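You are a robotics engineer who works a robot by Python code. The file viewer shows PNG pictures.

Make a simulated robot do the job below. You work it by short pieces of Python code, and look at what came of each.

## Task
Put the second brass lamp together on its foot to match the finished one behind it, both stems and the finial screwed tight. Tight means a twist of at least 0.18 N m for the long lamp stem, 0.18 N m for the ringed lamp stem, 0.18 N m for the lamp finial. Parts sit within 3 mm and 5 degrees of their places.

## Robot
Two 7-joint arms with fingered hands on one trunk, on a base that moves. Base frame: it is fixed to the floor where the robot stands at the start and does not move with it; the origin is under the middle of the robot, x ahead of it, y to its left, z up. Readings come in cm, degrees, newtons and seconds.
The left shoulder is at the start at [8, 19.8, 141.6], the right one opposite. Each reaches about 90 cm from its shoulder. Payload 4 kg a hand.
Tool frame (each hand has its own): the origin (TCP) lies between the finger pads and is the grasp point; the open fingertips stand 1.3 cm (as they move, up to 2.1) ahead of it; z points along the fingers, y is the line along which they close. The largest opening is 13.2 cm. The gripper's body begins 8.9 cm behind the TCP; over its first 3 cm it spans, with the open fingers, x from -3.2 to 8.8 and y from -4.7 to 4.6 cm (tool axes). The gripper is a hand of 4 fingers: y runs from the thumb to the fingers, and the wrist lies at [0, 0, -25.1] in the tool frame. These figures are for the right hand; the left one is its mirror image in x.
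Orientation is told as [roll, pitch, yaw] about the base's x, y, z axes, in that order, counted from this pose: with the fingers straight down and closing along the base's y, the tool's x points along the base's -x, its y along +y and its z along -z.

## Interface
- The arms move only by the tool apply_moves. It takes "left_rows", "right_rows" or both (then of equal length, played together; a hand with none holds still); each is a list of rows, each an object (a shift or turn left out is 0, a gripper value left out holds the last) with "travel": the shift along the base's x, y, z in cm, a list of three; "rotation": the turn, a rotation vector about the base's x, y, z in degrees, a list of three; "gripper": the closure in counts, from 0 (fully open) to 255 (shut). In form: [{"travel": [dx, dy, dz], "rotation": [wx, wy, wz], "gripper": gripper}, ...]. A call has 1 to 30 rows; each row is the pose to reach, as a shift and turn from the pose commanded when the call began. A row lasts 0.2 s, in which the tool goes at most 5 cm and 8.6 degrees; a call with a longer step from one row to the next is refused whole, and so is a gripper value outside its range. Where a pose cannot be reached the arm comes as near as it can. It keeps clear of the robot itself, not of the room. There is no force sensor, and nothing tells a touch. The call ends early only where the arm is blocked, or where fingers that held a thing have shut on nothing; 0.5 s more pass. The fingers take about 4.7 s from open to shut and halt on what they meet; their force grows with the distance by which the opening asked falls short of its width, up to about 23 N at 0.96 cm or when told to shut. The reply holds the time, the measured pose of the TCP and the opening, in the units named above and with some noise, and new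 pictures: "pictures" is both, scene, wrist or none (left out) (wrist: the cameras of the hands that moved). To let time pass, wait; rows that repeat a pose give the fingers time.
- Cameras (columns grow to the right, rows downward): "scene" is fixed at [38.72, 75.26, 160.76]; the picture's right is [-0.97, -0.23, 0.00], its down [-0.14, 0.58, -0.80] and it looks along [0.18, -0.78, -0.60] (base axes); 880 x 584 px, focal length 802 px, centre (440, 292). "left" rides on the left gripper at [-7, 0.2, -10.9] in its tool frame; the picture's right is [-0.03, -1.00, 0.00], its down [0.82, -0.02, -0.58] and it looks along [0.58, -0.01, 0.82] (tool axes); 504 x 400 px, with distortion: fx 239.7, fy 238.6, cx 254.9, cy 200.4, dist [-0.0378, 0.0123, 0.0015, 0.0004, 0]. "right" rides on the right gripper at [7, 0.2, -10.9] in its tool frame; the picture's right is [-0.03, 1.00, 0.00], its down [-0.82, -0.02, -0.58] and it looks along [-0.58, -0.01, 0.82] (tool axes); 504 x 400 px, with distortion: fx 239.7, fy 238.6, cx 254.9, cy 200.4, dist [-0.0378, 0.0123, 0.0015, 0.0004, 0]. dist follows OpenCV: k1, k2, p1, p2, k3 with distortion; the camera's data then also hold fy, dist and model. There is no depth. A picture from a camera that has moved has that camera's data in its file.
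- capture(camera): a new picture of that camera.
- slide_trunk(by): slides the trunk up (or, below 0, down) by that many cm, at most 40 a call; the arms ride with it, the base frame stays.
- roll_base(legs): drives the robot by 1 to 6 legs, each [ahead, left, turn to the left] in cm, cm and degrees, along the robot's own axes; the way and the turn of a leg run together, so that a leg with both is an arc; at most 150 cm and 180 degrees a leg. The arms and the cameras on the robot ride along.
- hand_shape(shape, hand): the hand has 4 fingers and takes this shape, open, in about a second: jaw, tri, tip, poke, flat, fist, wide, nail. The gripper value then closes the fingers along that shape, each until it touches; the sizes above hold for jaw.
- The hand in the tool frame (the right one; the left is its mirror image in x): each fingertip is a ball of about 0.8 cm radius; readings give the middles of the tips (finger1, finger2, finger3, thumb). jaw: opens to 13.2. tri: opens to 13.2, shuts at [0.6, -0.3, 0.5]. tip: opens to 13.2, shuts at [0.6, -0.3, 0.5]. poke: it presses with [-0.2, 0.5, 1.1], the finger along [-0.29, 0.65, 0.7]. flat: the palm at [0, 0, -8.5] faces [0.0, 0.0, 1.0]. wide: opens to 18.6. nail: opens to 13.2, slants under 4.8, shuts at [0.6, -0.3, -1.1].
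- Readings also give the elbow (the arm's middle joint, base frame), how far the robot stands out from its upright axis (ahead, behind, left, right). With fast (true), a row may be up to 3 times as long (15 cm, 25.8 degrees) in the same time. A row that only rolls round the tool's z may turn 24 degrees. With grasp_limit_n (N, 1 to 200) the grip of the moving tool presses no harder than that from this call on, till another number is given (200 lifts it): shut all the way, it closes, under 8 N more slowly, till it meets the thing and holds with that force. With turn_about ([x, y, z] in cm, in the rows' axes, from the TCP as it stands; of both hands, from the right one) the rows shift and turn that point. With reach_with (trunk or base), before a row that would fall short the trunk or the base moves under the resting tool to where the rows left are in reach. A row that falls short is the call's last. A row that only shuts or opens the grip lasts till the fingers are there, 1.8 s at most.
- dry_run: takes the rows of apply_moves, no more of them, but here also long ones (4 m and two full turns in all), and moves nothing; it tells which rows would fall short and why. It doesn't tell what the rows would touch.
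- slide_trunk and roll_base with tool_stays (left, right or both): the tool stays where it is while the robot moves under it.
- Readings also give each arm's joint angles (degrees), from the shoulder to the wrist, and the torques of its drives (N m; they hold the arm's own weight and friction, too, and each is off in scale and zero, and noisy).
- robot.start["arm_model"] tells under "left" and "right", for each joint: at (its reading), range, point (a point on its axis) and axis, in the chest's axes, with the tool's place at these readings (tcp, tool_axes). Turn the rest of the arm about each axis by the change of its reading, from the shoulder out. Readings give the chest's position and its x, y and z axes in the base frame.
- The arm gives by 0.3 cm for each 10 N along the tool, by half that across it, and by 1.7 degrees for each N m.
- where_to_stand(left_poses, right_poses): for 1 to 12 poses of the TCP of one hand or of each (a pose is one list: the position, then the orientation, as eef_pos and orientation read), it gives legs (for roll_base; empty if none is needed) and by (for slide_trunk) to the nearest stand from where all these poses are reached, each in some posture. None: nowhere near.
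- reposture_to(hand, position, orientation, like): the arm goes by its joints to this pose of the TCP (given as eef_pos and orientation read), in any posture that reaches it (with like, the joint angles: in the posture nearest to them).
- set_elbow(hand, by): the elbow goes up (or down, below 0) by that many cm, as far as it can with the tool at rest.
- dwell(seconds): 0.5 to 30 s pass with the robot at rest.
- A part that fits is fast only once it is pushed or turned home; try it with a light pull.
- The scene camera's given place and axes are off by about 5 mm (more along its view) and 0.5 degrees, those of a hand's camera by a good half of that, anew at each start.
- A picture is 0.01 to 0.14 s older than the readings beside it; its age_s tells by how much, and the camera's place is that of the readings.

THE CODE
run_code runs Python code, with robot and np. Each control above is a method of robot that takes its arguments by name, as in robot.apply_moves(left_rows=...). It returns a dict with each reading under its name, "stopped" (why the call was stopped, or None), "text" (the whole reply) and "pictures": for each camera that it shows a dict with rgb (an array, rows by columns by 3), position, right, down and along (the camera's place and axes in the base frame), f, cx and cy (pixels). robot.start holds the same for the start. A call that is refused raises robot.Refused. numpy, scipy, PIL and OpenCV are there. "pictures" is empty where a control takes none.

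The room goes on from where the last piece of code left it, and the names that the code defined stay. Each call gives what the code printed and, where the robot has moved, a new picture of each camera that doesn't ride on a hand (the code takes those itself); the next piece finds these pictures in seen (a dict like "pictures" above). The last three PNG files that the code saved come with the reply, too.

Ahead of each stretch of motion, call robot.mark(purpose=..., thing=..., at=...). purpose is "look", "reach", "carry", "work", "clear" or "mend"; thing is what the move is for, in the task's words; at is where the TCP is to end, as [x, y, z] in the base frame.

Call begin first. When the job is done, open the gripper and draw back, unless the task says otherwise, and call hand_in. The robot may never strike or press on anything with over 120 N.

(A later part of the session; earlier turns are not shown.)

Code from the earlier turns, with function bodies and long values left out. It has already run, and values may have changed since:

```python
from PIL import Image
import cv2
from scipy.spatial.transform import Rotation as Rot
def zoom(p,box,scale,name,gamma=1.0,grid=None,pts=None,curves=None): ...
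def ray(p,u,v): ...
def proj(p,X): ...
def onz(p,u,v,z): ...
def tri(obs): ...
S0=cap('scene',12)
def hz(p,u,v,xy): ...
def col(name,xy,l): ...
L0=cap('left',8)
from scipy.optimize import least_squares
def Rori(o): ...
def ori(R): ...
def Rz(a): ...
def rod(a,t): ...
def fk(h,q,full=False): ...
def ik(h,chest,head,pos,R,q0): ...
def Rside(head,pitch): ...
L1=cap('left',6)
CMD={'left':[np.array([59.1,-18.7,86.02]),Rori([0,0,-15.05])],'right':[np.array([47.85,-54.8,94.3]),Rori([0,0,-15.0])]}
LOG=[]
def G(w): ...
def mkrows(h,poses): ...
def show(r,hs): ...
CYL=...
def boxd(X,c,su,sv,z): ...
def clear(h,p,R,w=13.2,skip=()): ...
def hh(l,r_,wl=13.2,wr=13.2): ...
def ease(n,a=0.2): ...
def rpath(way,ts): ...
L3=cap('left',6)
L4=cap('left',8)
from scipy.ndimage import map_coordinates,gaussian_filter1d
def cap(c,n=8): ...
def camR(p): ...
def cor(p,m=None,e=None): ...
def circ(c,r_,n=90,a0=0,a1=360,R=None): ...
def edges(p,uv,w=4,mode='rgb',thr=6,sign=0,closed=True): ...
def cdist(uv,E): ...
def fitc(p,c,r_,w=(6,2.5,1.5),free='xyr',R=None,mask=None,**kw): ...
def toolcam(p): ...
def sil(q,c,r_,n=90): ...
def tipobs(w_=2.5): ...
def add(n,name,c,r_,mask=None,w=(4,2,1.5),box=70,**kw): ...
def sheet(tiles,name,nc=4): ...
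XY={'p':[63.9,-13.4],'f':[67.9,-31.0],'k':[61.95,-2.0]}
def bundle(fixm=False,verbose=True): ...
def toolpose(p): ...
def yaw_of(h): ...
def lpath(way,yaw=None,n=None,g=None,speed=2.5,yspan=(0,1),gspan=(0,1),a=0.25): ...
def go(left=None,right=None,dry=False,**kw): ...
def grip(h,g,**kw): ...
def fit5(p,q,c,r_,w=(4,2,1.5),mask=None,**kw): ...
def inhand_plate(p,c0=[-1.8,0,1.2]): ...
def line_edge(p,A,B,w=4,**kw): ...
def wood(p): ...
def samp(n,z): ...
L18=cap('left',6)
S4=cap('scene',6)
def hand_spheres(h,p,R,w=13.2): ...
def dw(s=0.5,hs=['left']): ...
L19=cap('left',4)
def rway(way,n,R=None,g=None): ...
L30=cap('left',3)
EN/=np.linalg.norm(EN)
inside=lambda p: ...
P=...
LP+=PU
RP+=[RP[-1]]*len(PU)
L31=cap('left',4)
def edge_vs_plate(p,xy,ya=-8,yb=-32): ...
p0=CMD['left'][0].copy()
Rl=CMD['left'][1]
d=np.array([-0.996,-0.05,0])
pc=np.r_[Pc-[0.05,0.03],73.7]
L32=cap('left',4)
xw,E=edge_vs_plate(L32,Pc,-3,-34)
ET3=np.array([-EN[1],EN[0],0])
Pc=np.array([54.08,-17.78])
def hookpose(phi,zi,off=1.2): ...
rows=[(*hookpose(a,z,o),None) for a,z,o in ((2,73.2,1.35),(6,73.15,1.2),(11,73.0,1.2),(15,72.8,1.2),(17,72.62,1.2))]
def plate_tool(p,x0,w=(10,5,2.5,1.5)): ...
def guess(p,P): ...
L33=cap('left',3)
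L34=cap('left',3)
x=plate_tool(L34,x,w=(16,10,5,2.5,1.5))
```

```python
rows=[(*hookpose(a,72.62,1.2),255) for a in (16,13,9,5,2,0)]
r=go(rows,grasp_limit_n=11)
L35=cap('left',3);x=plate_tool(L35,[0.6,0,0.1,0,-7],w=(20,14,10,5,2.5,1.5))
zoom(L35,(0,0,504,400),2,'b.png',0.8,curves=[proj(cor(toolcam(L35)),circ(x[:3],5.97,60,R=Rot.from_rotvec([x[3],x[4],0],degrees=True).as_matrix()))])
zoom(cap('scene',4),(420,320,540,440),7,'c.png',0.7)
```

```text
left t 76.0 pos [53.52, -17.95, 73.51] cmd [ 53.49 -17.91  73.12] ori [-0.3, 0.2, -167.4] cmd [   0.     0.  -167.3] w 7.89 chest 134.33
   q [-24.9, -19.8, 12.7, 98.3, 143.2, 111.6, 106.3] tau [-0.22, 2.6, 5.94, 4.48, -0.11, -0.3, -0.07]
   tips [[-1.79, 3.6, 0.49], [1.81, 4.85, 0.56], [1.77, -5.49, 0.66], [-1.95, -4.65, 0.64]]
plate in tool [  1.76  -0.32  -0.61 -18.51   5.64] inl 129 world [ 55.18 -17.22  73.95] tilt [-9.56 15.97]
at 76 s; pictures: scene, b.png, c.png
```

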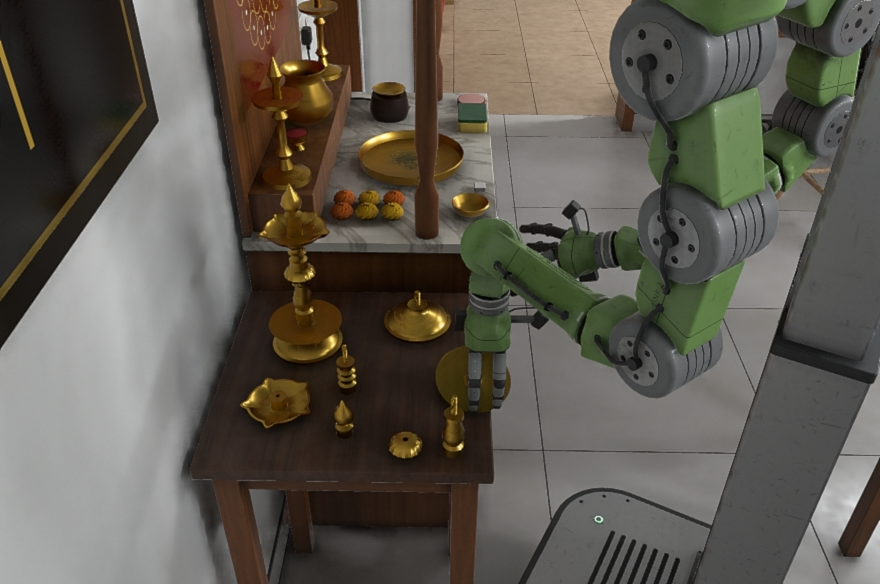

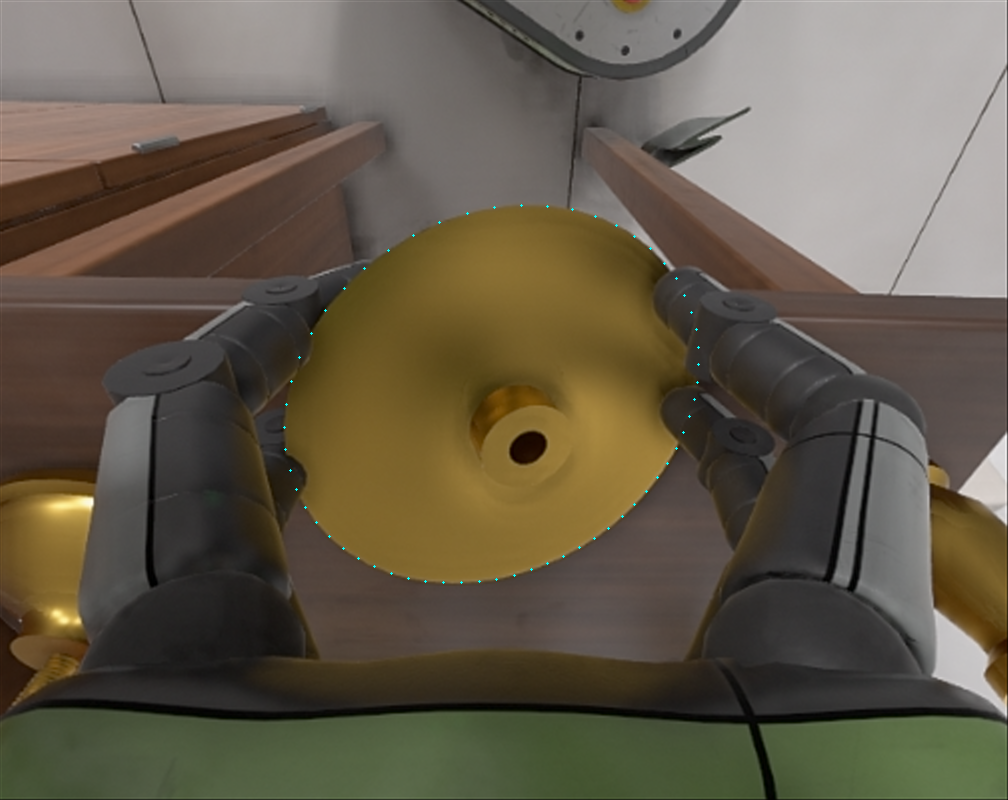

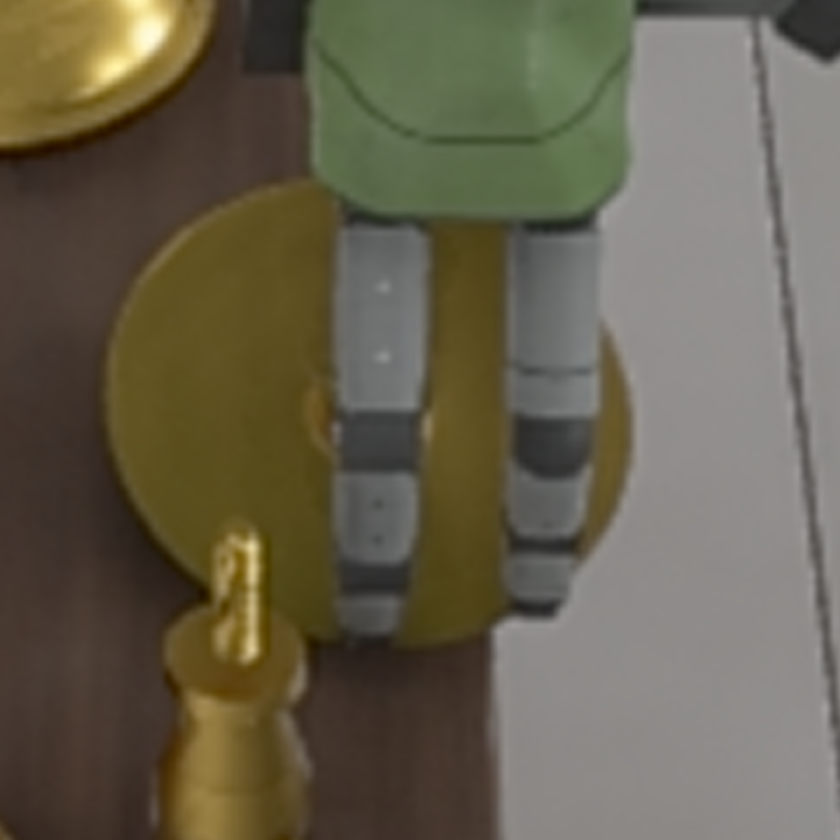

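```python
robot.mark(purpose='mend',thing='lamp drip plate',at=CMD['left'][0].tolist())
p0=CMD['left'][0].copy();Rl=CMD['left'][1]
rows=[(np.r_[p0[:2],min(73.35,73.15+0.05*i)],Rl,G(w)) for i,w in enumerate([8.4,8.8,9.2,9.6,10.0,10.4,10.8,11.2,11.6,12.1,12.6,12.6])]
r=go(rows)
L36=cap('left',3);x=plate_tool(L36,[1.7,0,0.7,0,0],w=(20,14,10,5,2.5,1.5))
zoom(L36,(0,0,504,400),2,'a.png',0.8)
Image.fromarray(np.vstack([zoom(p,(10,120,260,215),4,None,0.55,grid=20) for p in (L0,L19,L3,L4)])).save('b.png')
```

```text
left t 80.1 pos [53.54, -17.87, 73.35] cmd [ 53.49 -17.91  73.35] ori [0.1, 0.1, -167.4] cmd [   0.     0.  -167.3] w 12.63 chest 134.41
   q [-24.2, -20.0, 12.6, 98.5, 144.1, 110.7, 105.9] tau [0.14, 3.79, 7.44, 5.66, 0.01, -0.02, -0.11]
   tips [[-1.81, 7.14, 0.45], [1.78, 7.19, 0.52], [1.78, -7.41, 0.57], [-1.78, -7.09, 0.58]]
plate in tool [ 1.84 -0.33  0.63  0.08 -0.34] inl 159 world [ 55.31 -17.03  72.59] tilt [0.11 0.03]
at 80 s; pictures: scene, a.png, b.png
```

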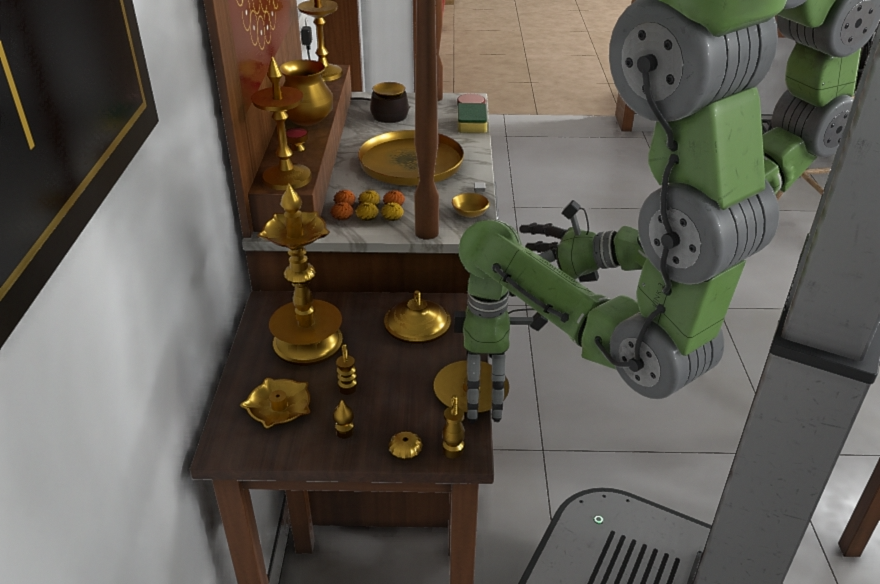

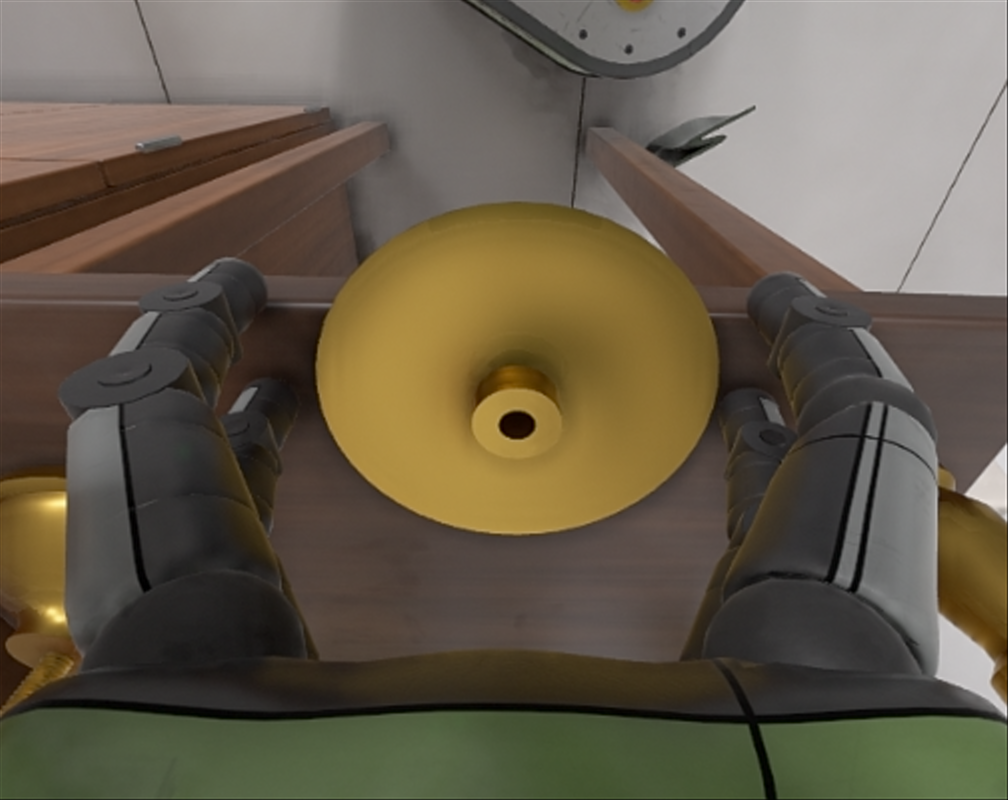

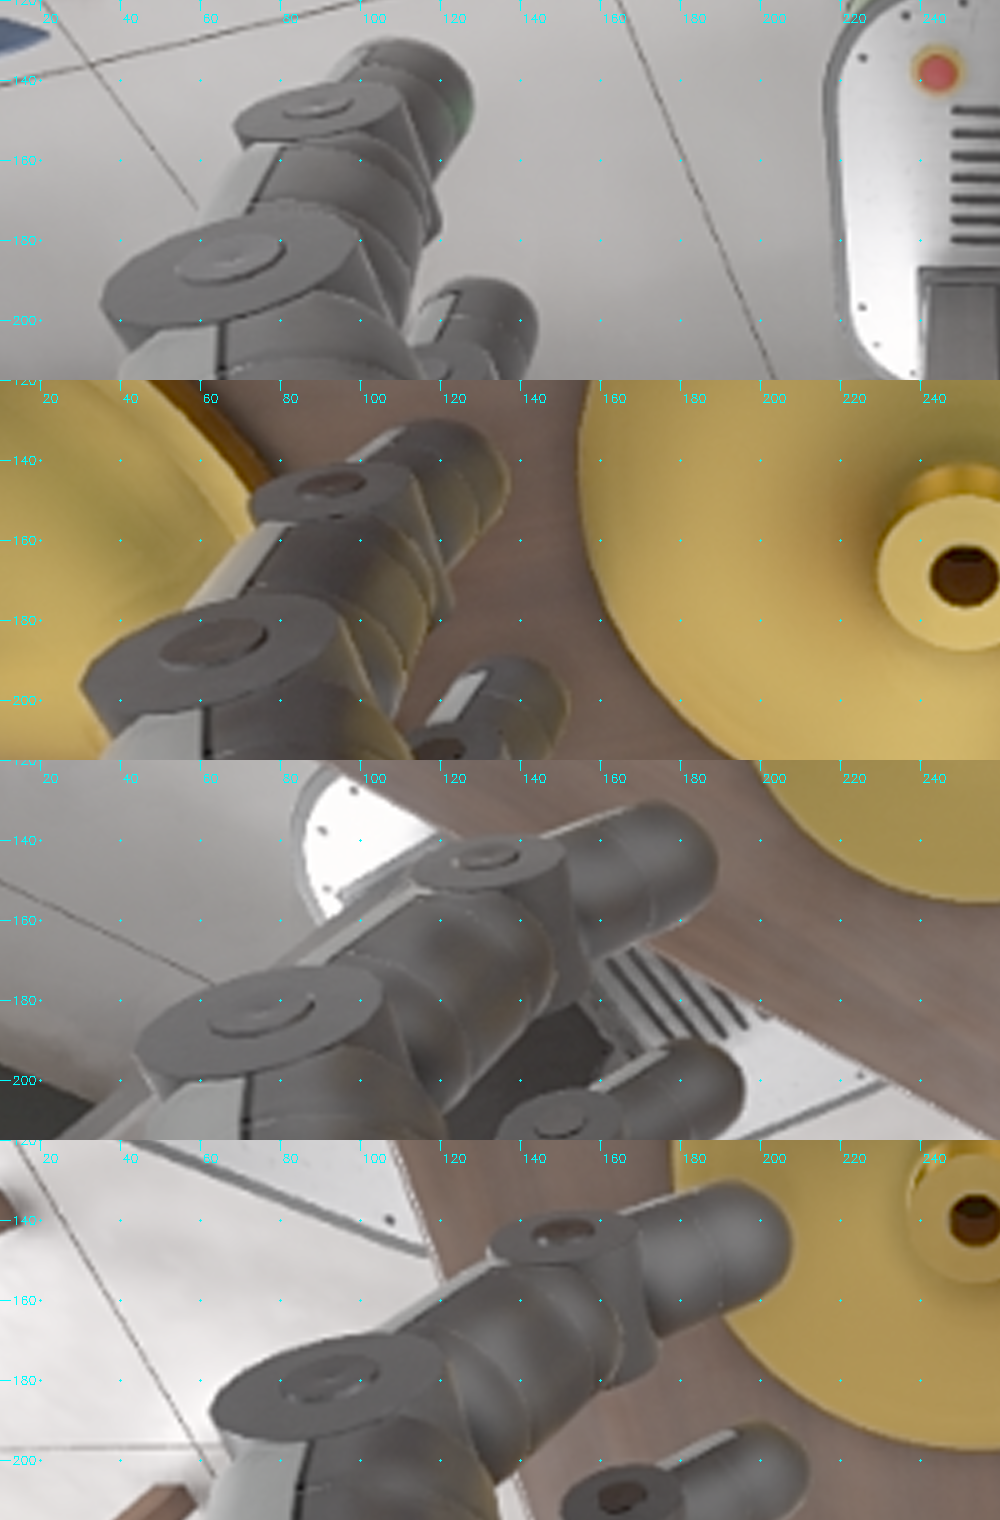

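```python
q=cor(toolcam(L3));q2=dict(q);q2['position']=q['position']-[3.6,0,0]
print(tri([(q,132,144.7),(q2,149,210.7)])[0],tri([(q,150.7,143),(q2,165.7,209.5)])[0])
def onx(u,v,x):
    o,d=ray(q,u,v);return (o+d*(x-o[0])/d[0])[1:]
for yt,(a,b) in {7.4:((89.5,146.5),(67.7,184.5)),6.99:((92.7,146.5),(63.5,185.5)),6.2:((100.3,146),(62.8,186.2)),5.47:((111.3,145),(68,185.5)),4.12:((132,144.7),(75.7,183.5)),3.17:((150.7,143),(92.5,179.5)),2.06:((172.7,142),(114,176)),0.66:((202.3,140.7),(146,172.5))}.items():
    D=onx(*a,-2.75);M=onx(*b,-2.85);T=np.array([yt,0.52]);ang=lambda v:round(np.degrees(np.arctan2(v[0],-v[1])),1)
    print(yt,'D',D,'M',M,'len',round(np.linalg.norm(D-T),2),round(np.linalg.norm(M-D),2),'slant',ang(D-T),ang(M-D))
print(onx(68.5,152,-2.72),onx(110,143.5,-2.72),onx(35.5,195,-2.8),onx(99,180,-2.8))
```

```text
[-2.63  5.33 -1.4 ] [-2.73  4.47 -1.41]
7.4 D [ 6.81 -1.93] M [ 5.66 -5.05] len 2.51 3.33 slant -13.5 -20.3
6.99 D [ 6.68 -1.92] M [ 5.75 -5.11] len 2.46 3.32 slant -7.2 -16.3
6.2 D [ 6.4  -1.86] M [ 5.74 -5.15] len 2.39 3.36 slant 4.7 -11.2
5.47 D [ 6.   -1.73] M [ 5.61 -5.11] len 2.32 3.39 slant 13.1 -6.5
4.12 D [ 5.15 -1.67] M [ 5.45 -4.98] len 2.42 3.33 slant 25.2 5.2
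3.17 D [ 4.44 -1.45] M [ 5.07 -4.73] len 2.34 3.34 slant 32.7 11.0
2.06 D [ 3.54 -1.29] M [ 4.51 -4.49] len 2.34 3.34 slant 39.1 16.9
0.66 D [ 2.3  -1.08] M [ 3.57 -4.22] len 2.29 3.39 slant 45.7 22.1
[ 7.38 -2.43] [ 6.18 -1.5 ] [ 6.29 -5.57] [ 4.92 -4.67]
at 80 s; pictures: none, as the robot has not moved
```

```python
def hand_spheres(h,p,R,w=13.2):
    s=1 if h=='right' else -1;S=[];yt=w/2+0.8;T=[0.66,2.06,3.17,4.12,5.47,6.2,7.4]
    yd=np.interp(yt,T,[2.35,3.6,4.5,5.25,6.1,6.5,6.95]);zd=np.interp(yt,T,[-0.9,-1.1,-1.25,-1.45,-1.55,-1.65,-1.75])
    ym=np.interp(yt,T,[3.65,4.6,5.2,5.55,5.75,5.85,5.8]);zm=np.interp(yt,T,[-4.1,-4.35,-4.6,-4.85,-5,-5,-4.95])
    for x in (-1.8,1.8):
        for sg in (-1,1):
            for y,z,rr in [(yt,0.55,0.8),((yt+yd)/2,(0.55+zd)/2,0.8),(yd,zd,1.0),((yd+ym)/2,(zd+zm)/2,0.95),(ym,zm,1.2),((ym+3.4)/2,(zm-9)/2,1.1),(3.4,-9,1.3)]: S.append([x,sg*y,z,rr])
    for y in(-1.5,1.5): S.append([0,y,-11.5,3.6])
    S+=[[0,0,-15,3.8],[0,0,-19,4],[0,0,-25,5.5],[s*7.5,0,-11.6,2.0],[-s*4.3,1,-11.7,1.8],[-s*4.3,-1,-11.7,1.8]]
    S=np.array(S);return np.array(p)+S[:,:3]@R.T,S[:,3]
Rl=CMD['left'][1];pc=CMD['left'][0]+Rl@[1.84,-0.33,0];pc[2]=73.8
robot.mark(purpose='mend',thing='lamp drip plate',at=pc.tolist())
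r=robot.hand_shape(shape='wide',hand='left');LOG.append((r,None));show(r,['left'])
GW=lambda w:int(round(255*(1-w/18.6)))
r=go([(p,R,GW(13.0)) for p,R,g in lpath([pc],n=9)])
L37=cap('left',3);x=plate_tool(L37,[0,0,1.1,0,0])
zoom(L37,(0,0,504,400),2,'a.png',0.8,grid=20)
```

```text
left t 81.0 pos [53.55, -17.86, 73.34] cmd [ 53.49 -17.91  73.35] ori [0.1, 0.2, -167.4] cmd [   0.     0.  -167.3] w 18.53 chest 134.41
   q [-24.2, -20.0, 12.6, 98.5, 144.1, 110.7, 106.0] tau [-0.06, 3.1, 7.31, 5.9, -0.04, -0.03, -0.09]
   tips [[-1.85, 10.16, -1.22], [1.8, 10.22, -1.2], [1.85, -10.24, -1.22], [-1.8, -10.07, -1.47]]
left t 83.0 pos [55.21, -17.28, 73.85] cmd [ 55.22 -17.18  73.8 ] ori [0.1, 0.1, -167.4] cmd [   0.     0.  -167.3] w 13.01 chest 134.41
   q [-20.9, -18.9, 13.2, 97.6, 143.5, 111.9, 102.1] tau [0.1, 3.29, 7.74, 6.47, -0.04, 0.04, -0.09]
   tips [[-1.79, 7.16, 0.5], [1.85, 7.23, 0.47], [1.82, -7.29, 0.49], [-1.8, -7.34, 0.59]]
plate in tool [ 0.15 -0.03  1.    0.05 -0.29] inl 160 world [ 55.23 -17.04  72.69] tilt [0.04 0.06]
at 83 s; pictures: scene, a.png
```

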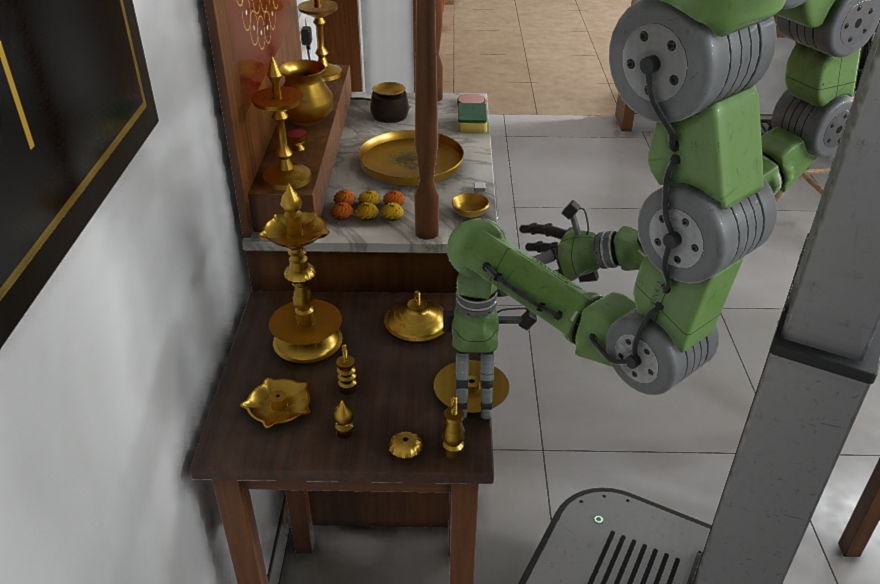

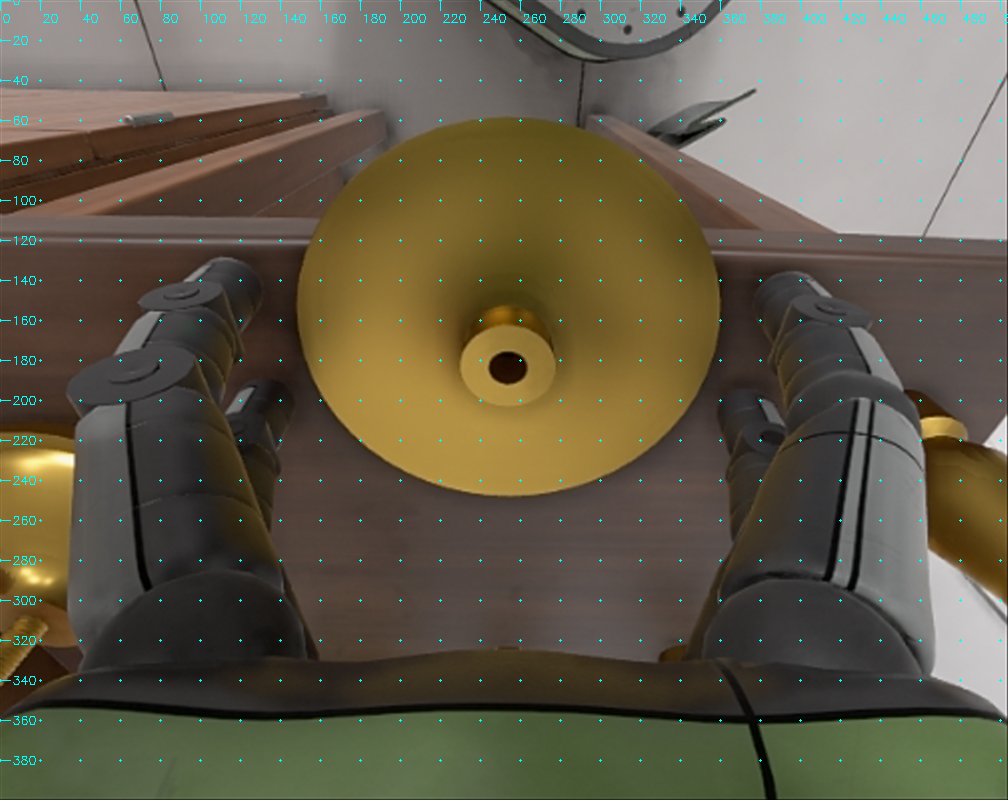

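```python
r=robot.hand_shape(shape='nail',hand='left');LOG.append((r,None));show(r,['left'])
p0=CMD['left'][0].copy()
r=go([(p0+[0,0,z],Rl,G(w)) for z,w in ((0.3,13.2),(0.7,13.0),(0.7,12),(0.7,11.4),(0.7,10.8),(0.7,10.2),(0.7,9.6),(0.7,9.4),(0.7,9.4))])
L38=cap('left',3)
zoom(L38,(0,0,504,400),2,'a.png',0.8,grid=20)
```

```text
left t 83.9 pos [55.2, -17.28, 73.86] cmd [ 55.22 -17.18  73.8 ] ori [0.1, 0.1, -167.3] cmd [   0.     0.  -167.3] w 13.17 chest 134.41
   q [-20.9, -18.9, 13.2, 97.6, 143.5, 111.9, 102.1] tau [-0.07, 3.74, 7.57, 6.14, -0.05, -0.01, -0.09]
   tips [[-1.83, 7.41, 0.58], [1.81, 7.39, 0.49], [1.85, -7.39, 0.46], [-1.79, -7.42, 0.49]]
left t 87.8 pos [55.16, -17.18, 74.53] cmd [ 55.22 -17.18  74.5 ] ori [0.1, 0.2, -167.3] cmd [   0.     0.  -167.3] w 9.46 chest 134.41
   q [-21.0, -19.3, 14.0, 98.4, 142.6, 113.6, 101.3] tau [-0.01, 3.93, 7.69, 6.12, -0.02, 0.03, -0.08]
   tips [[-1.78, 5.49, 0.52], [1.79, 5.64, 0.52], [1.84, -5.47, 0.49], [-1.83, -5.47, 0.55]]
at 88 s; pictures: scene, a.png
```

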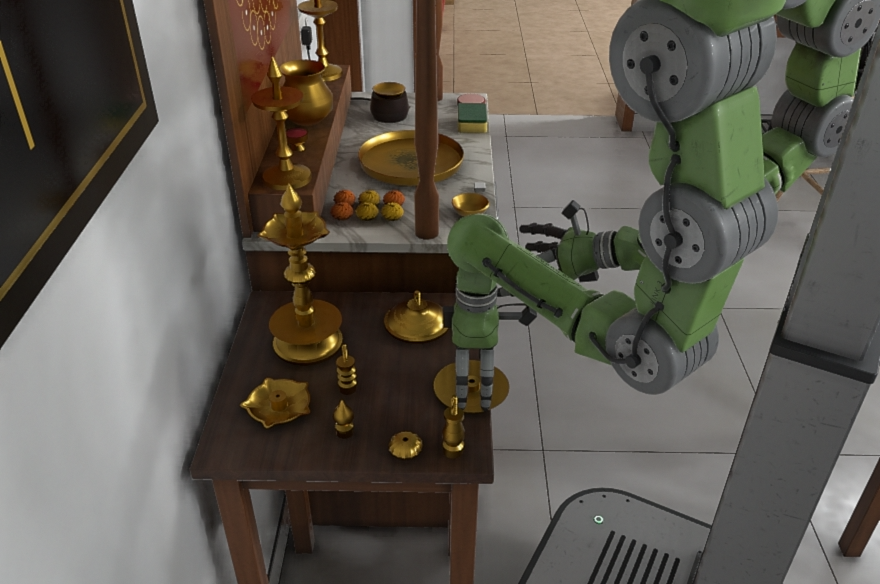

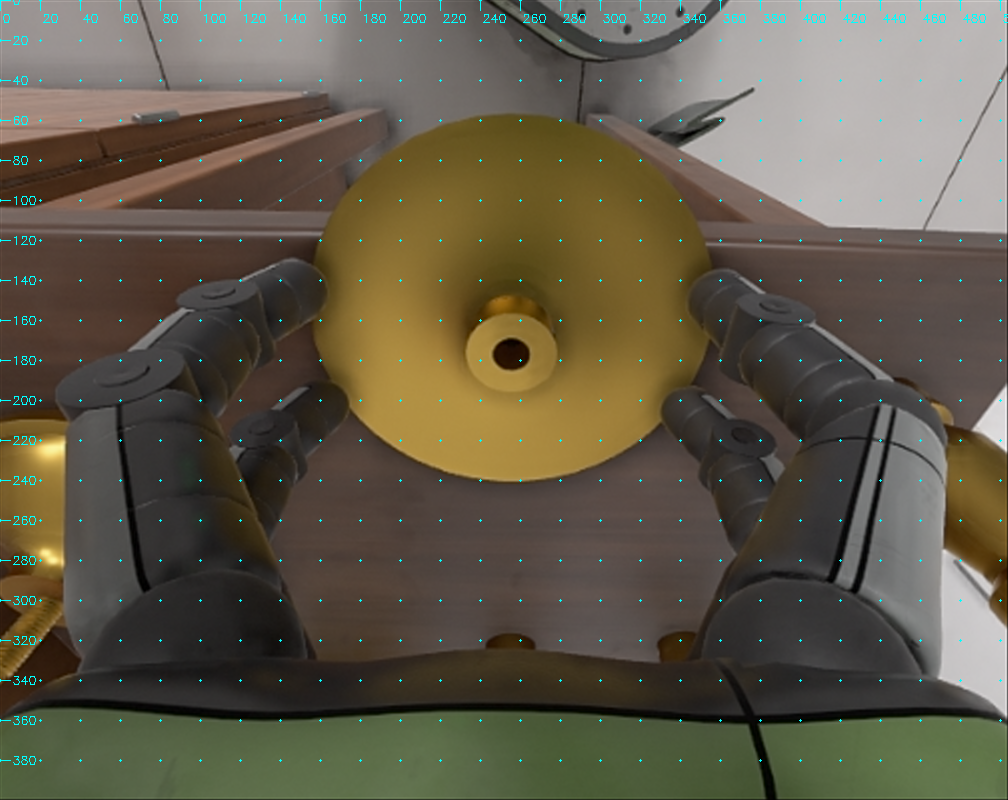

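```python
r=robot.hand_shape(shape='jaw',hand='left');LOG.append((r,None))
Pc=CMD['left'][0][:2]+0.17*EN
robot.mark(purpose='mend',thing='lamp drip plate',at=[*(Pc-1.3*EN),73.25])
r=go(lpath([np.r_[Pc,73.25]],n=3,g=(13.2,12.4),gspan=(0,0.3)),grasp_limit_n=200,quiet=True)
La=cap('left',3);x=plate_tool(La,[0,0,0.6,0,0])
r=grip('left',G(10.7))
Lb=cap('left',3);x=plate_tool(Lb,[0,0,0.6,0,0])
if x[2]<0.9:
    r=go(lpath([np.r_[Pc-1.3*EN,73.25]],n=3))
    Lc=cap('left',3);x=plate_tool(Lc,[0.3,0,0.6,0,0])
    Image.fromarray(np.vstack([zoom(p,(20,110,490,250),2.8,None,0.6) for p in (La,Lb,Lc)])).save('a.png')
```

```text
plate in tool [-0.06 -0.06  0.57  0.06 -0.41] inl 154 world [ 55.35 -17.    72.6 ] tilt [0.1  0.15]
left t 91.1 pos [55.4, -17.26, 74.02] cmd [ 55.38 -17.15  73.25] ori [0.5, 0.5, -167.3] cmd [   0.     0.  -167.3] w 10.34 chest 134.42
   q [-20.7, -18.5, 13.4, 97.5, 143.5, 111.9, 102.0] tau [-0.64, -1.49, 1.51, 0.21, 0.25, 0.06, -0.06]
   tips [[-1.73, 5.19, 0.69], [1.73, 5.13, 0.7], [1.79, -5.52, 0.64], [-1.92, -5.91, 0.59]]
plate in tool [-0.16 -0.21  1.27  0.38 -0.62] inl 125 world [ 55.3  -16.97  72.76] tilt [0.02 0.09]
at 91 s; pictures: scene
```

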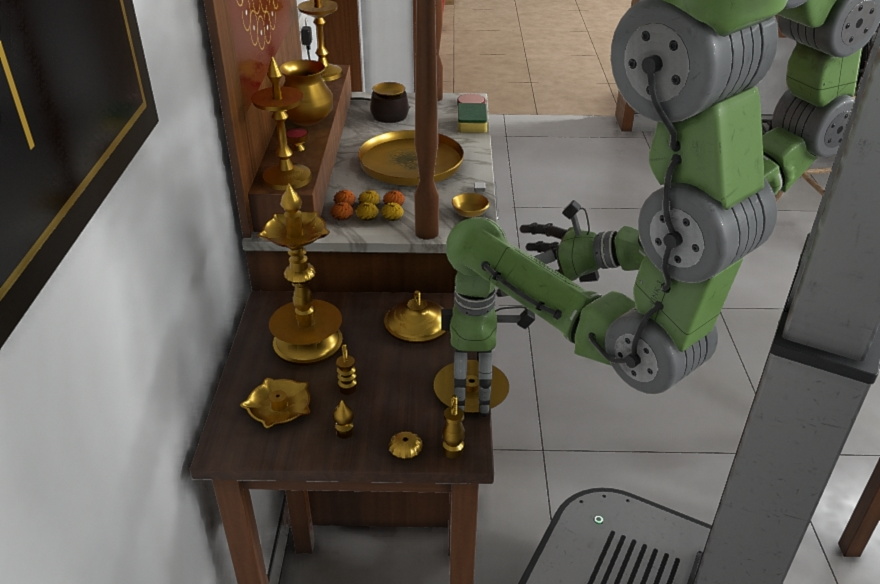

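```python
r=go(lpath([np.r_[Pc,74.3]],n=2))
Lc=cap('left',3);x=plate_tool(Lc,[0,0,1.6,0,0])
Image.fromarray(np.vstack([zoom(p,(20,110,490,250),2.8,None,0.6) for p in (La,Lb,Lc)])).save('a.png')
```

```text
left t 92.0 pos [55.49, -17.14, 74.44] cmd [ 55.38 -17.15  74.3 ] ori [-0.1, 0.1, -167.3] cmd [   0.     0.  -167.3] w 9.86 chest 134.32
   q [-20.7, -18.7, 14.1, 97.7, 142.4, 113.9, 100.9] tau [0.07, 3.9, 7.53, 5.94, -0.1, 0.04, -0.11]
   tips [[-1.81, 5.59, 0.63], [1.84, 5.64, 0.57], [1.78, -5.61, 0.62], [-1.78, -5.94, 0.62]]
plate in tool [-0.15 -0.13  1.66 -0.23 -0.13] inl 150 world [ 55.24 -17.09  72.59] tilt [-0.06  0.13]
at 92 s; pictures: scene, a.png
```

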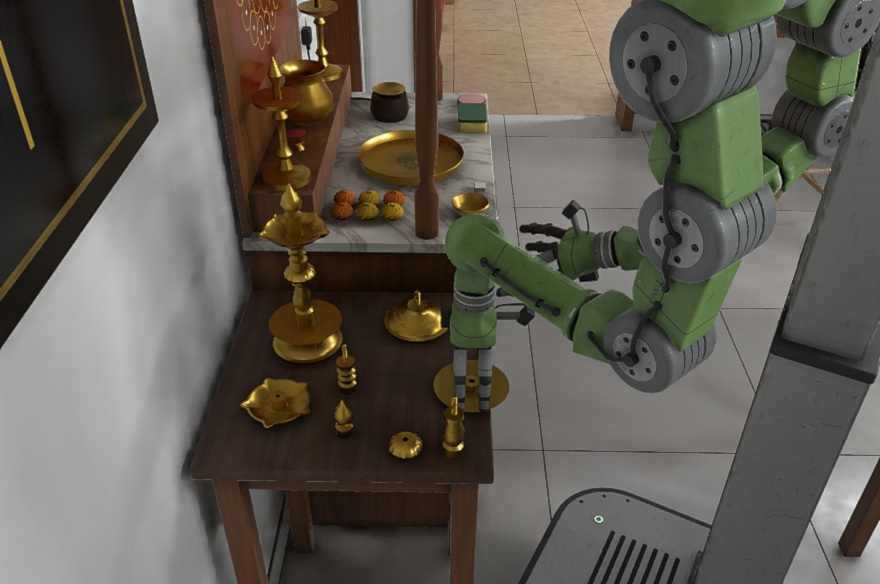

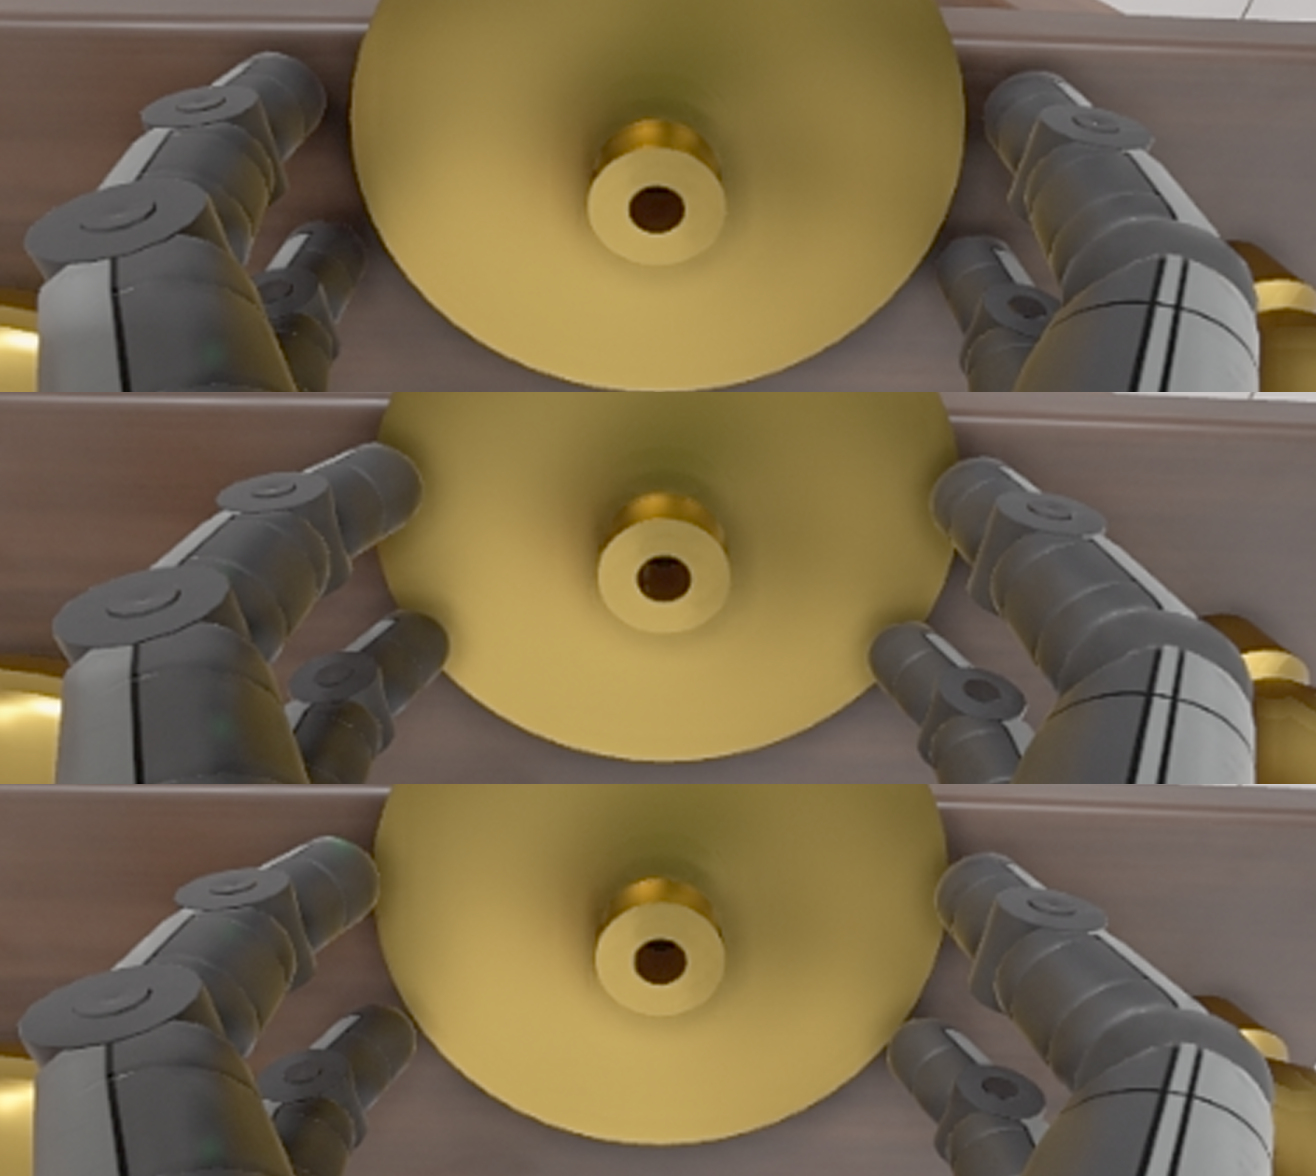

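```python
def rectify(p,xy,z0,z1,half=2.5,sc=70,q=None,gamma=0.7):
    q=cor(p) if q is None else q;d=np.r_[xy,0]-q['position'];d[2]=0;d/=np.linalg.norm(d);s=np.array([d[1],-d[0],0])
    us,zs=np.meshgrid(np.arange(-half,half,1/sc),np.arange(z1,z0,-1/sc))
    uv=proj(q,np.r_[xy,0]+us.ravel()[:,None]*s+zs.ravel()[:,None]*[0,0,1])
    im=np.stack([map_coordinates(p['rgb'][...,i],[uv[:,1],uv[:,0]],order=3).reshape(us.shape) for i in range(3)],2)
    im=np.ascontiguousarray(((np.clip(im,0,255)/255)**gamma*255).astype(np.uint8))
    for z in np.arange(np.ceil(z0),z1):
        v=int((z1-z)*sc);cv2.putText(im,str(int(z)),(0,v+4),0,0.4,(0,255,255),1)
        for u in (-1.5,-1,0,1,1.5): cv2.circle(im,(int((u+half)*sc),v),1,(0,255,255),-1)
    return im
print(tri([(cor(S0),454,396.3),(cor(L3),21.5,107)]),tri([(cor(S0),453.4,413.5),(cor(L3),60.7,93.7),(cor(L1),139.7,177.3)]))
XY['long']=tri([(cor(S0),453.4,413.5),(cor(L3),60.7,93.7),(cor(L1),139.7,177.3)])[0][:2]
print(tri([(cor(L19),281.8,300),(cor(L18),488,237)]))
XY['ring']=np.array([74.45,-12.3]);XY['fin']=np.array([71.75,-3.2])
Image.fromarray(np.hstack([rectify(p,XY['long'],71,84) for p in (S0,L3,L1)]+[rectify(L33,XY['fin'],71,84)])).save('a.png')
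Image.fromarray(np.hstack([rectify(p,XY['ring'],71,84) for p in (S4,L19,L30)]+[rectify(S0,XY['fin'],71,84)])).save('b.png')
zoom(L33,(140,275,370,335),6,'c.png',0.6)
```

```text
(array([55.2 , -3.64, 82.8 ]), [np.float64(0.057094314229978974), np.float64(0.057094314229986835)]) (array([55.22, -3.64, 79.46]), [np.float64(0.038518421652643735), np.float64(0.06300294481876076), np.float64(0.0403947527237826)])
(array([ 73.57, -12.34,  78.07]), [np.float64(0.021665225319191815), np.float64(0.021665225319194955)])
at 92 s; pictures: a.png, b.png, c.png
```

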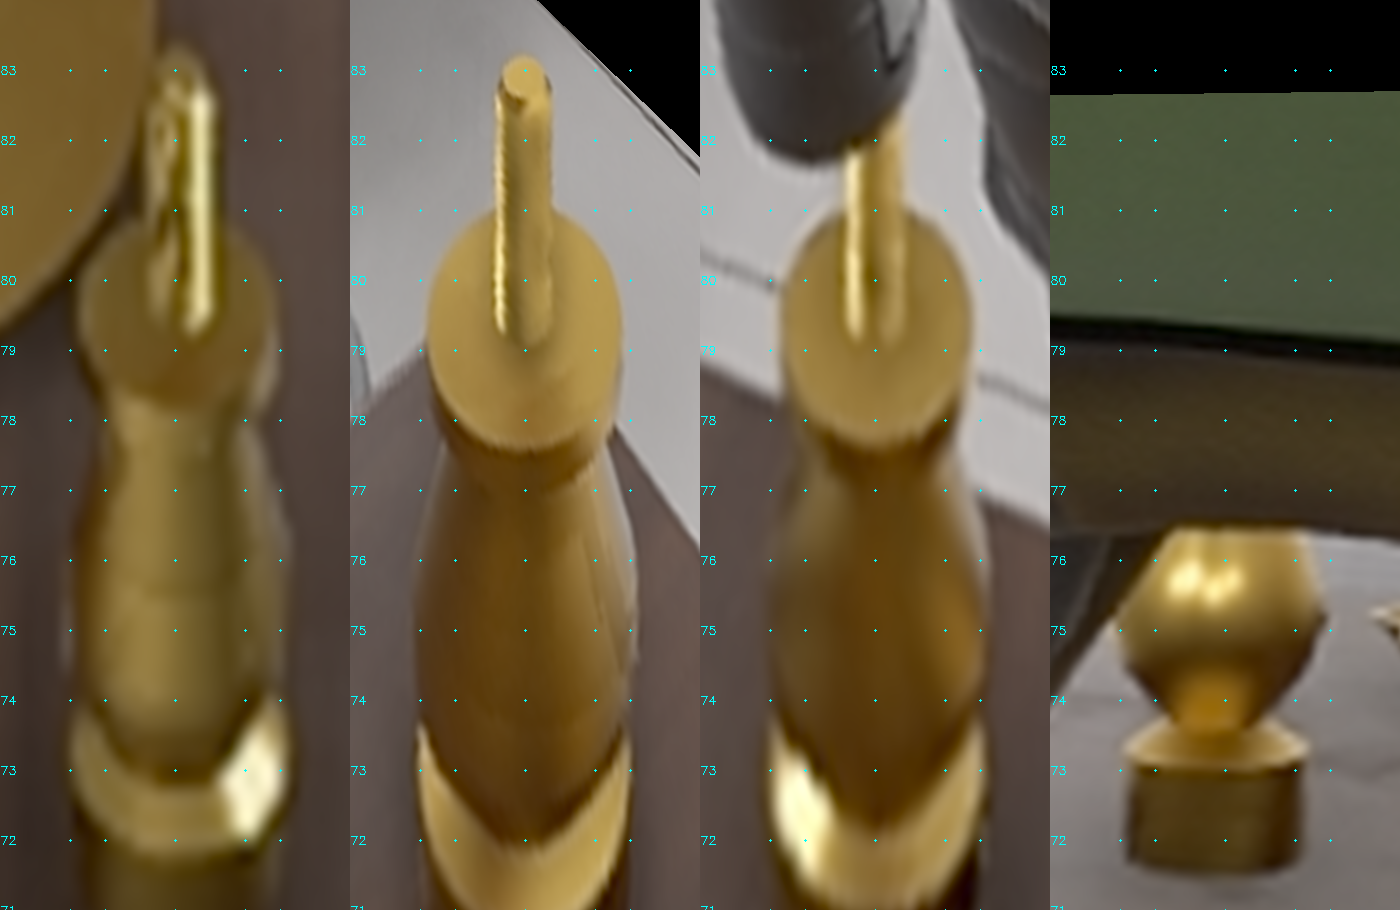

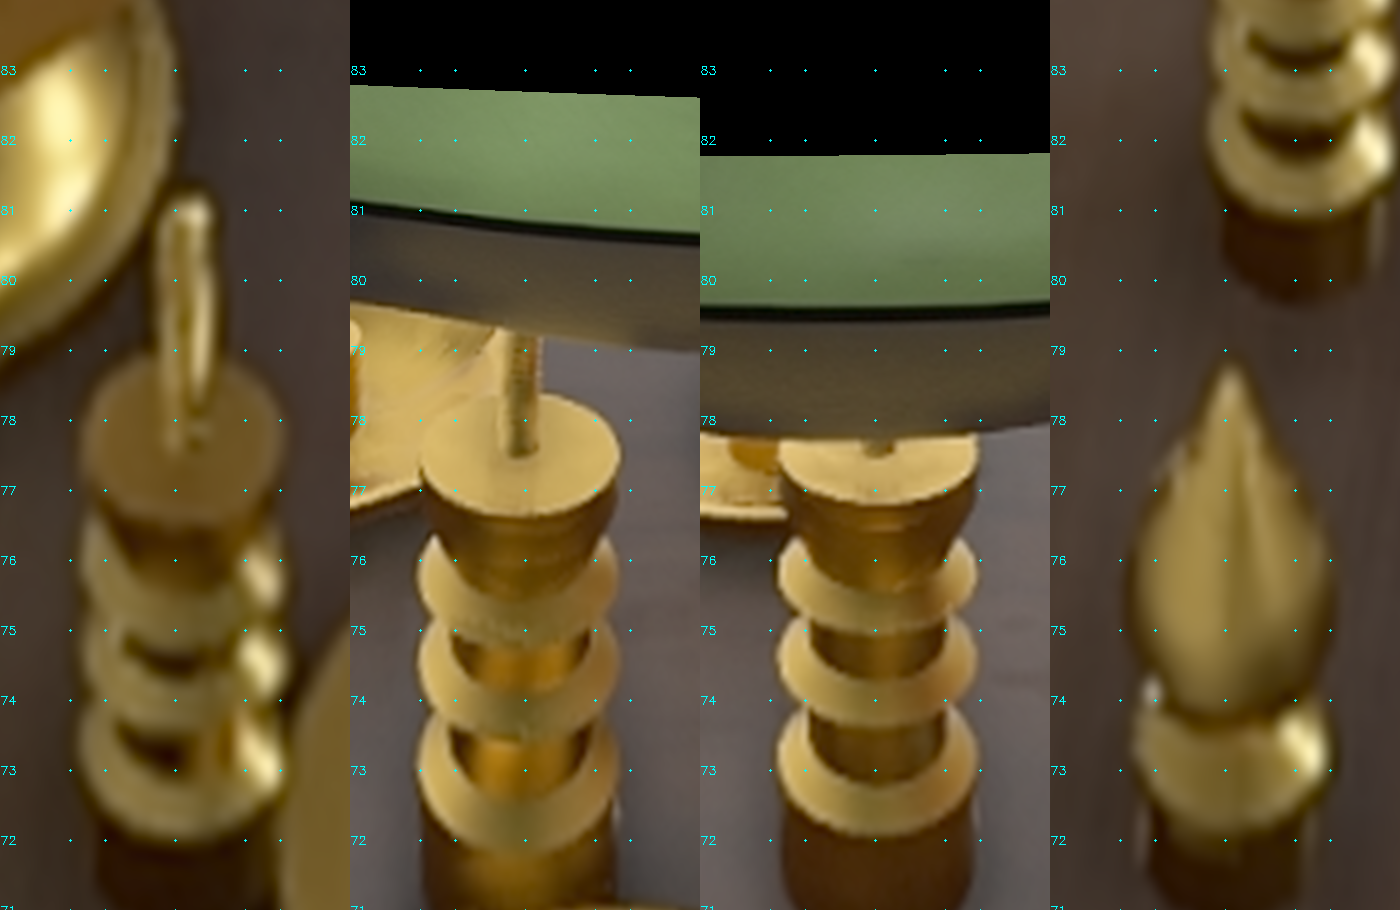

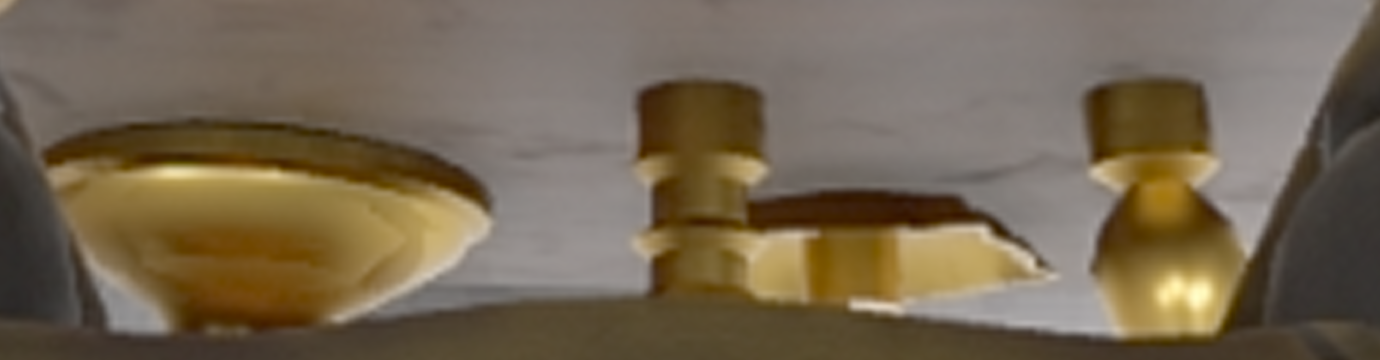

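```python
CYL['long']=(55.22,-3.64,1.55,72,79.5);CYL['lstud']=(55.22,-3.64,0.4,72,82.9)
tgt=np.r_[XY['long'],76.7]
robot.mark(purpose='mend',thing='long lamp stem',at=tgt.tolist())
LP=lpath([[55.3,-15.5,81.5],[55.2,-10,85.3],[55.2,-5.2,84.3],np.r_[XY['long'],81.5],tgt],yaw=186,n=16,g=(10.7,4.0),gspan=(0,0.85))
cl=[clear('left',p,R,13.2*(1-g/255)) for p,R,g in LP];print([(a,float(b)) for a,b in cl])
assert min(b for a,b in cl)>0.7
r=go(LP)
L40=cap('left',4)
t=toolcam(L40);c,r_,E,sd=fitc(t,[0,0,-2.75],1.4,w=(8,4,2),mode='rgb',thr=6);print(c,r_,len(E))
zoom(L40,(104,60,404,360),3,'a.png',0.8,curves=[E])
```

```text
[('table', 1.6), ('table', 2.8), ('long', 4.2), ('long', 4.1), ('lstud', 4.4), ('lstud', 3.8), ('lstud', 3.1), ('lstud', 2.1), ('lstud', 1.2), ('lstud', 1.0), ('lstud', 1.6), ('long', 1.9), ('long', 1.0), ('long', 1.0), ('long', 1.0), ('long', 1.0)]
left t 95.8 pos [55.15, -3.56, 76.72] cmd [55.22 -3.64 76.7 ] ori [-0.4, 0.2, -174.0] cmd [   0.    0. -174.] w 3.96 chest 134.33
   q [8.3, -31.1, 19.5, 106.4, 140.7, 116.4, 63.8] tau [-0.26, 0.99, 6.74, 6.35, 0.07, -0.1, -0.04]
   tips [[-1.82, 2.72, 0.51], [1.73, 2.63, 0.51], [1.83, -2.79, 0.56], [-1.89, -2.79, 0.54]]
[ 0.1   0.02 -2.75] 1.4172404302022856 98
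at 96 s; pictures: scene, a.png
```

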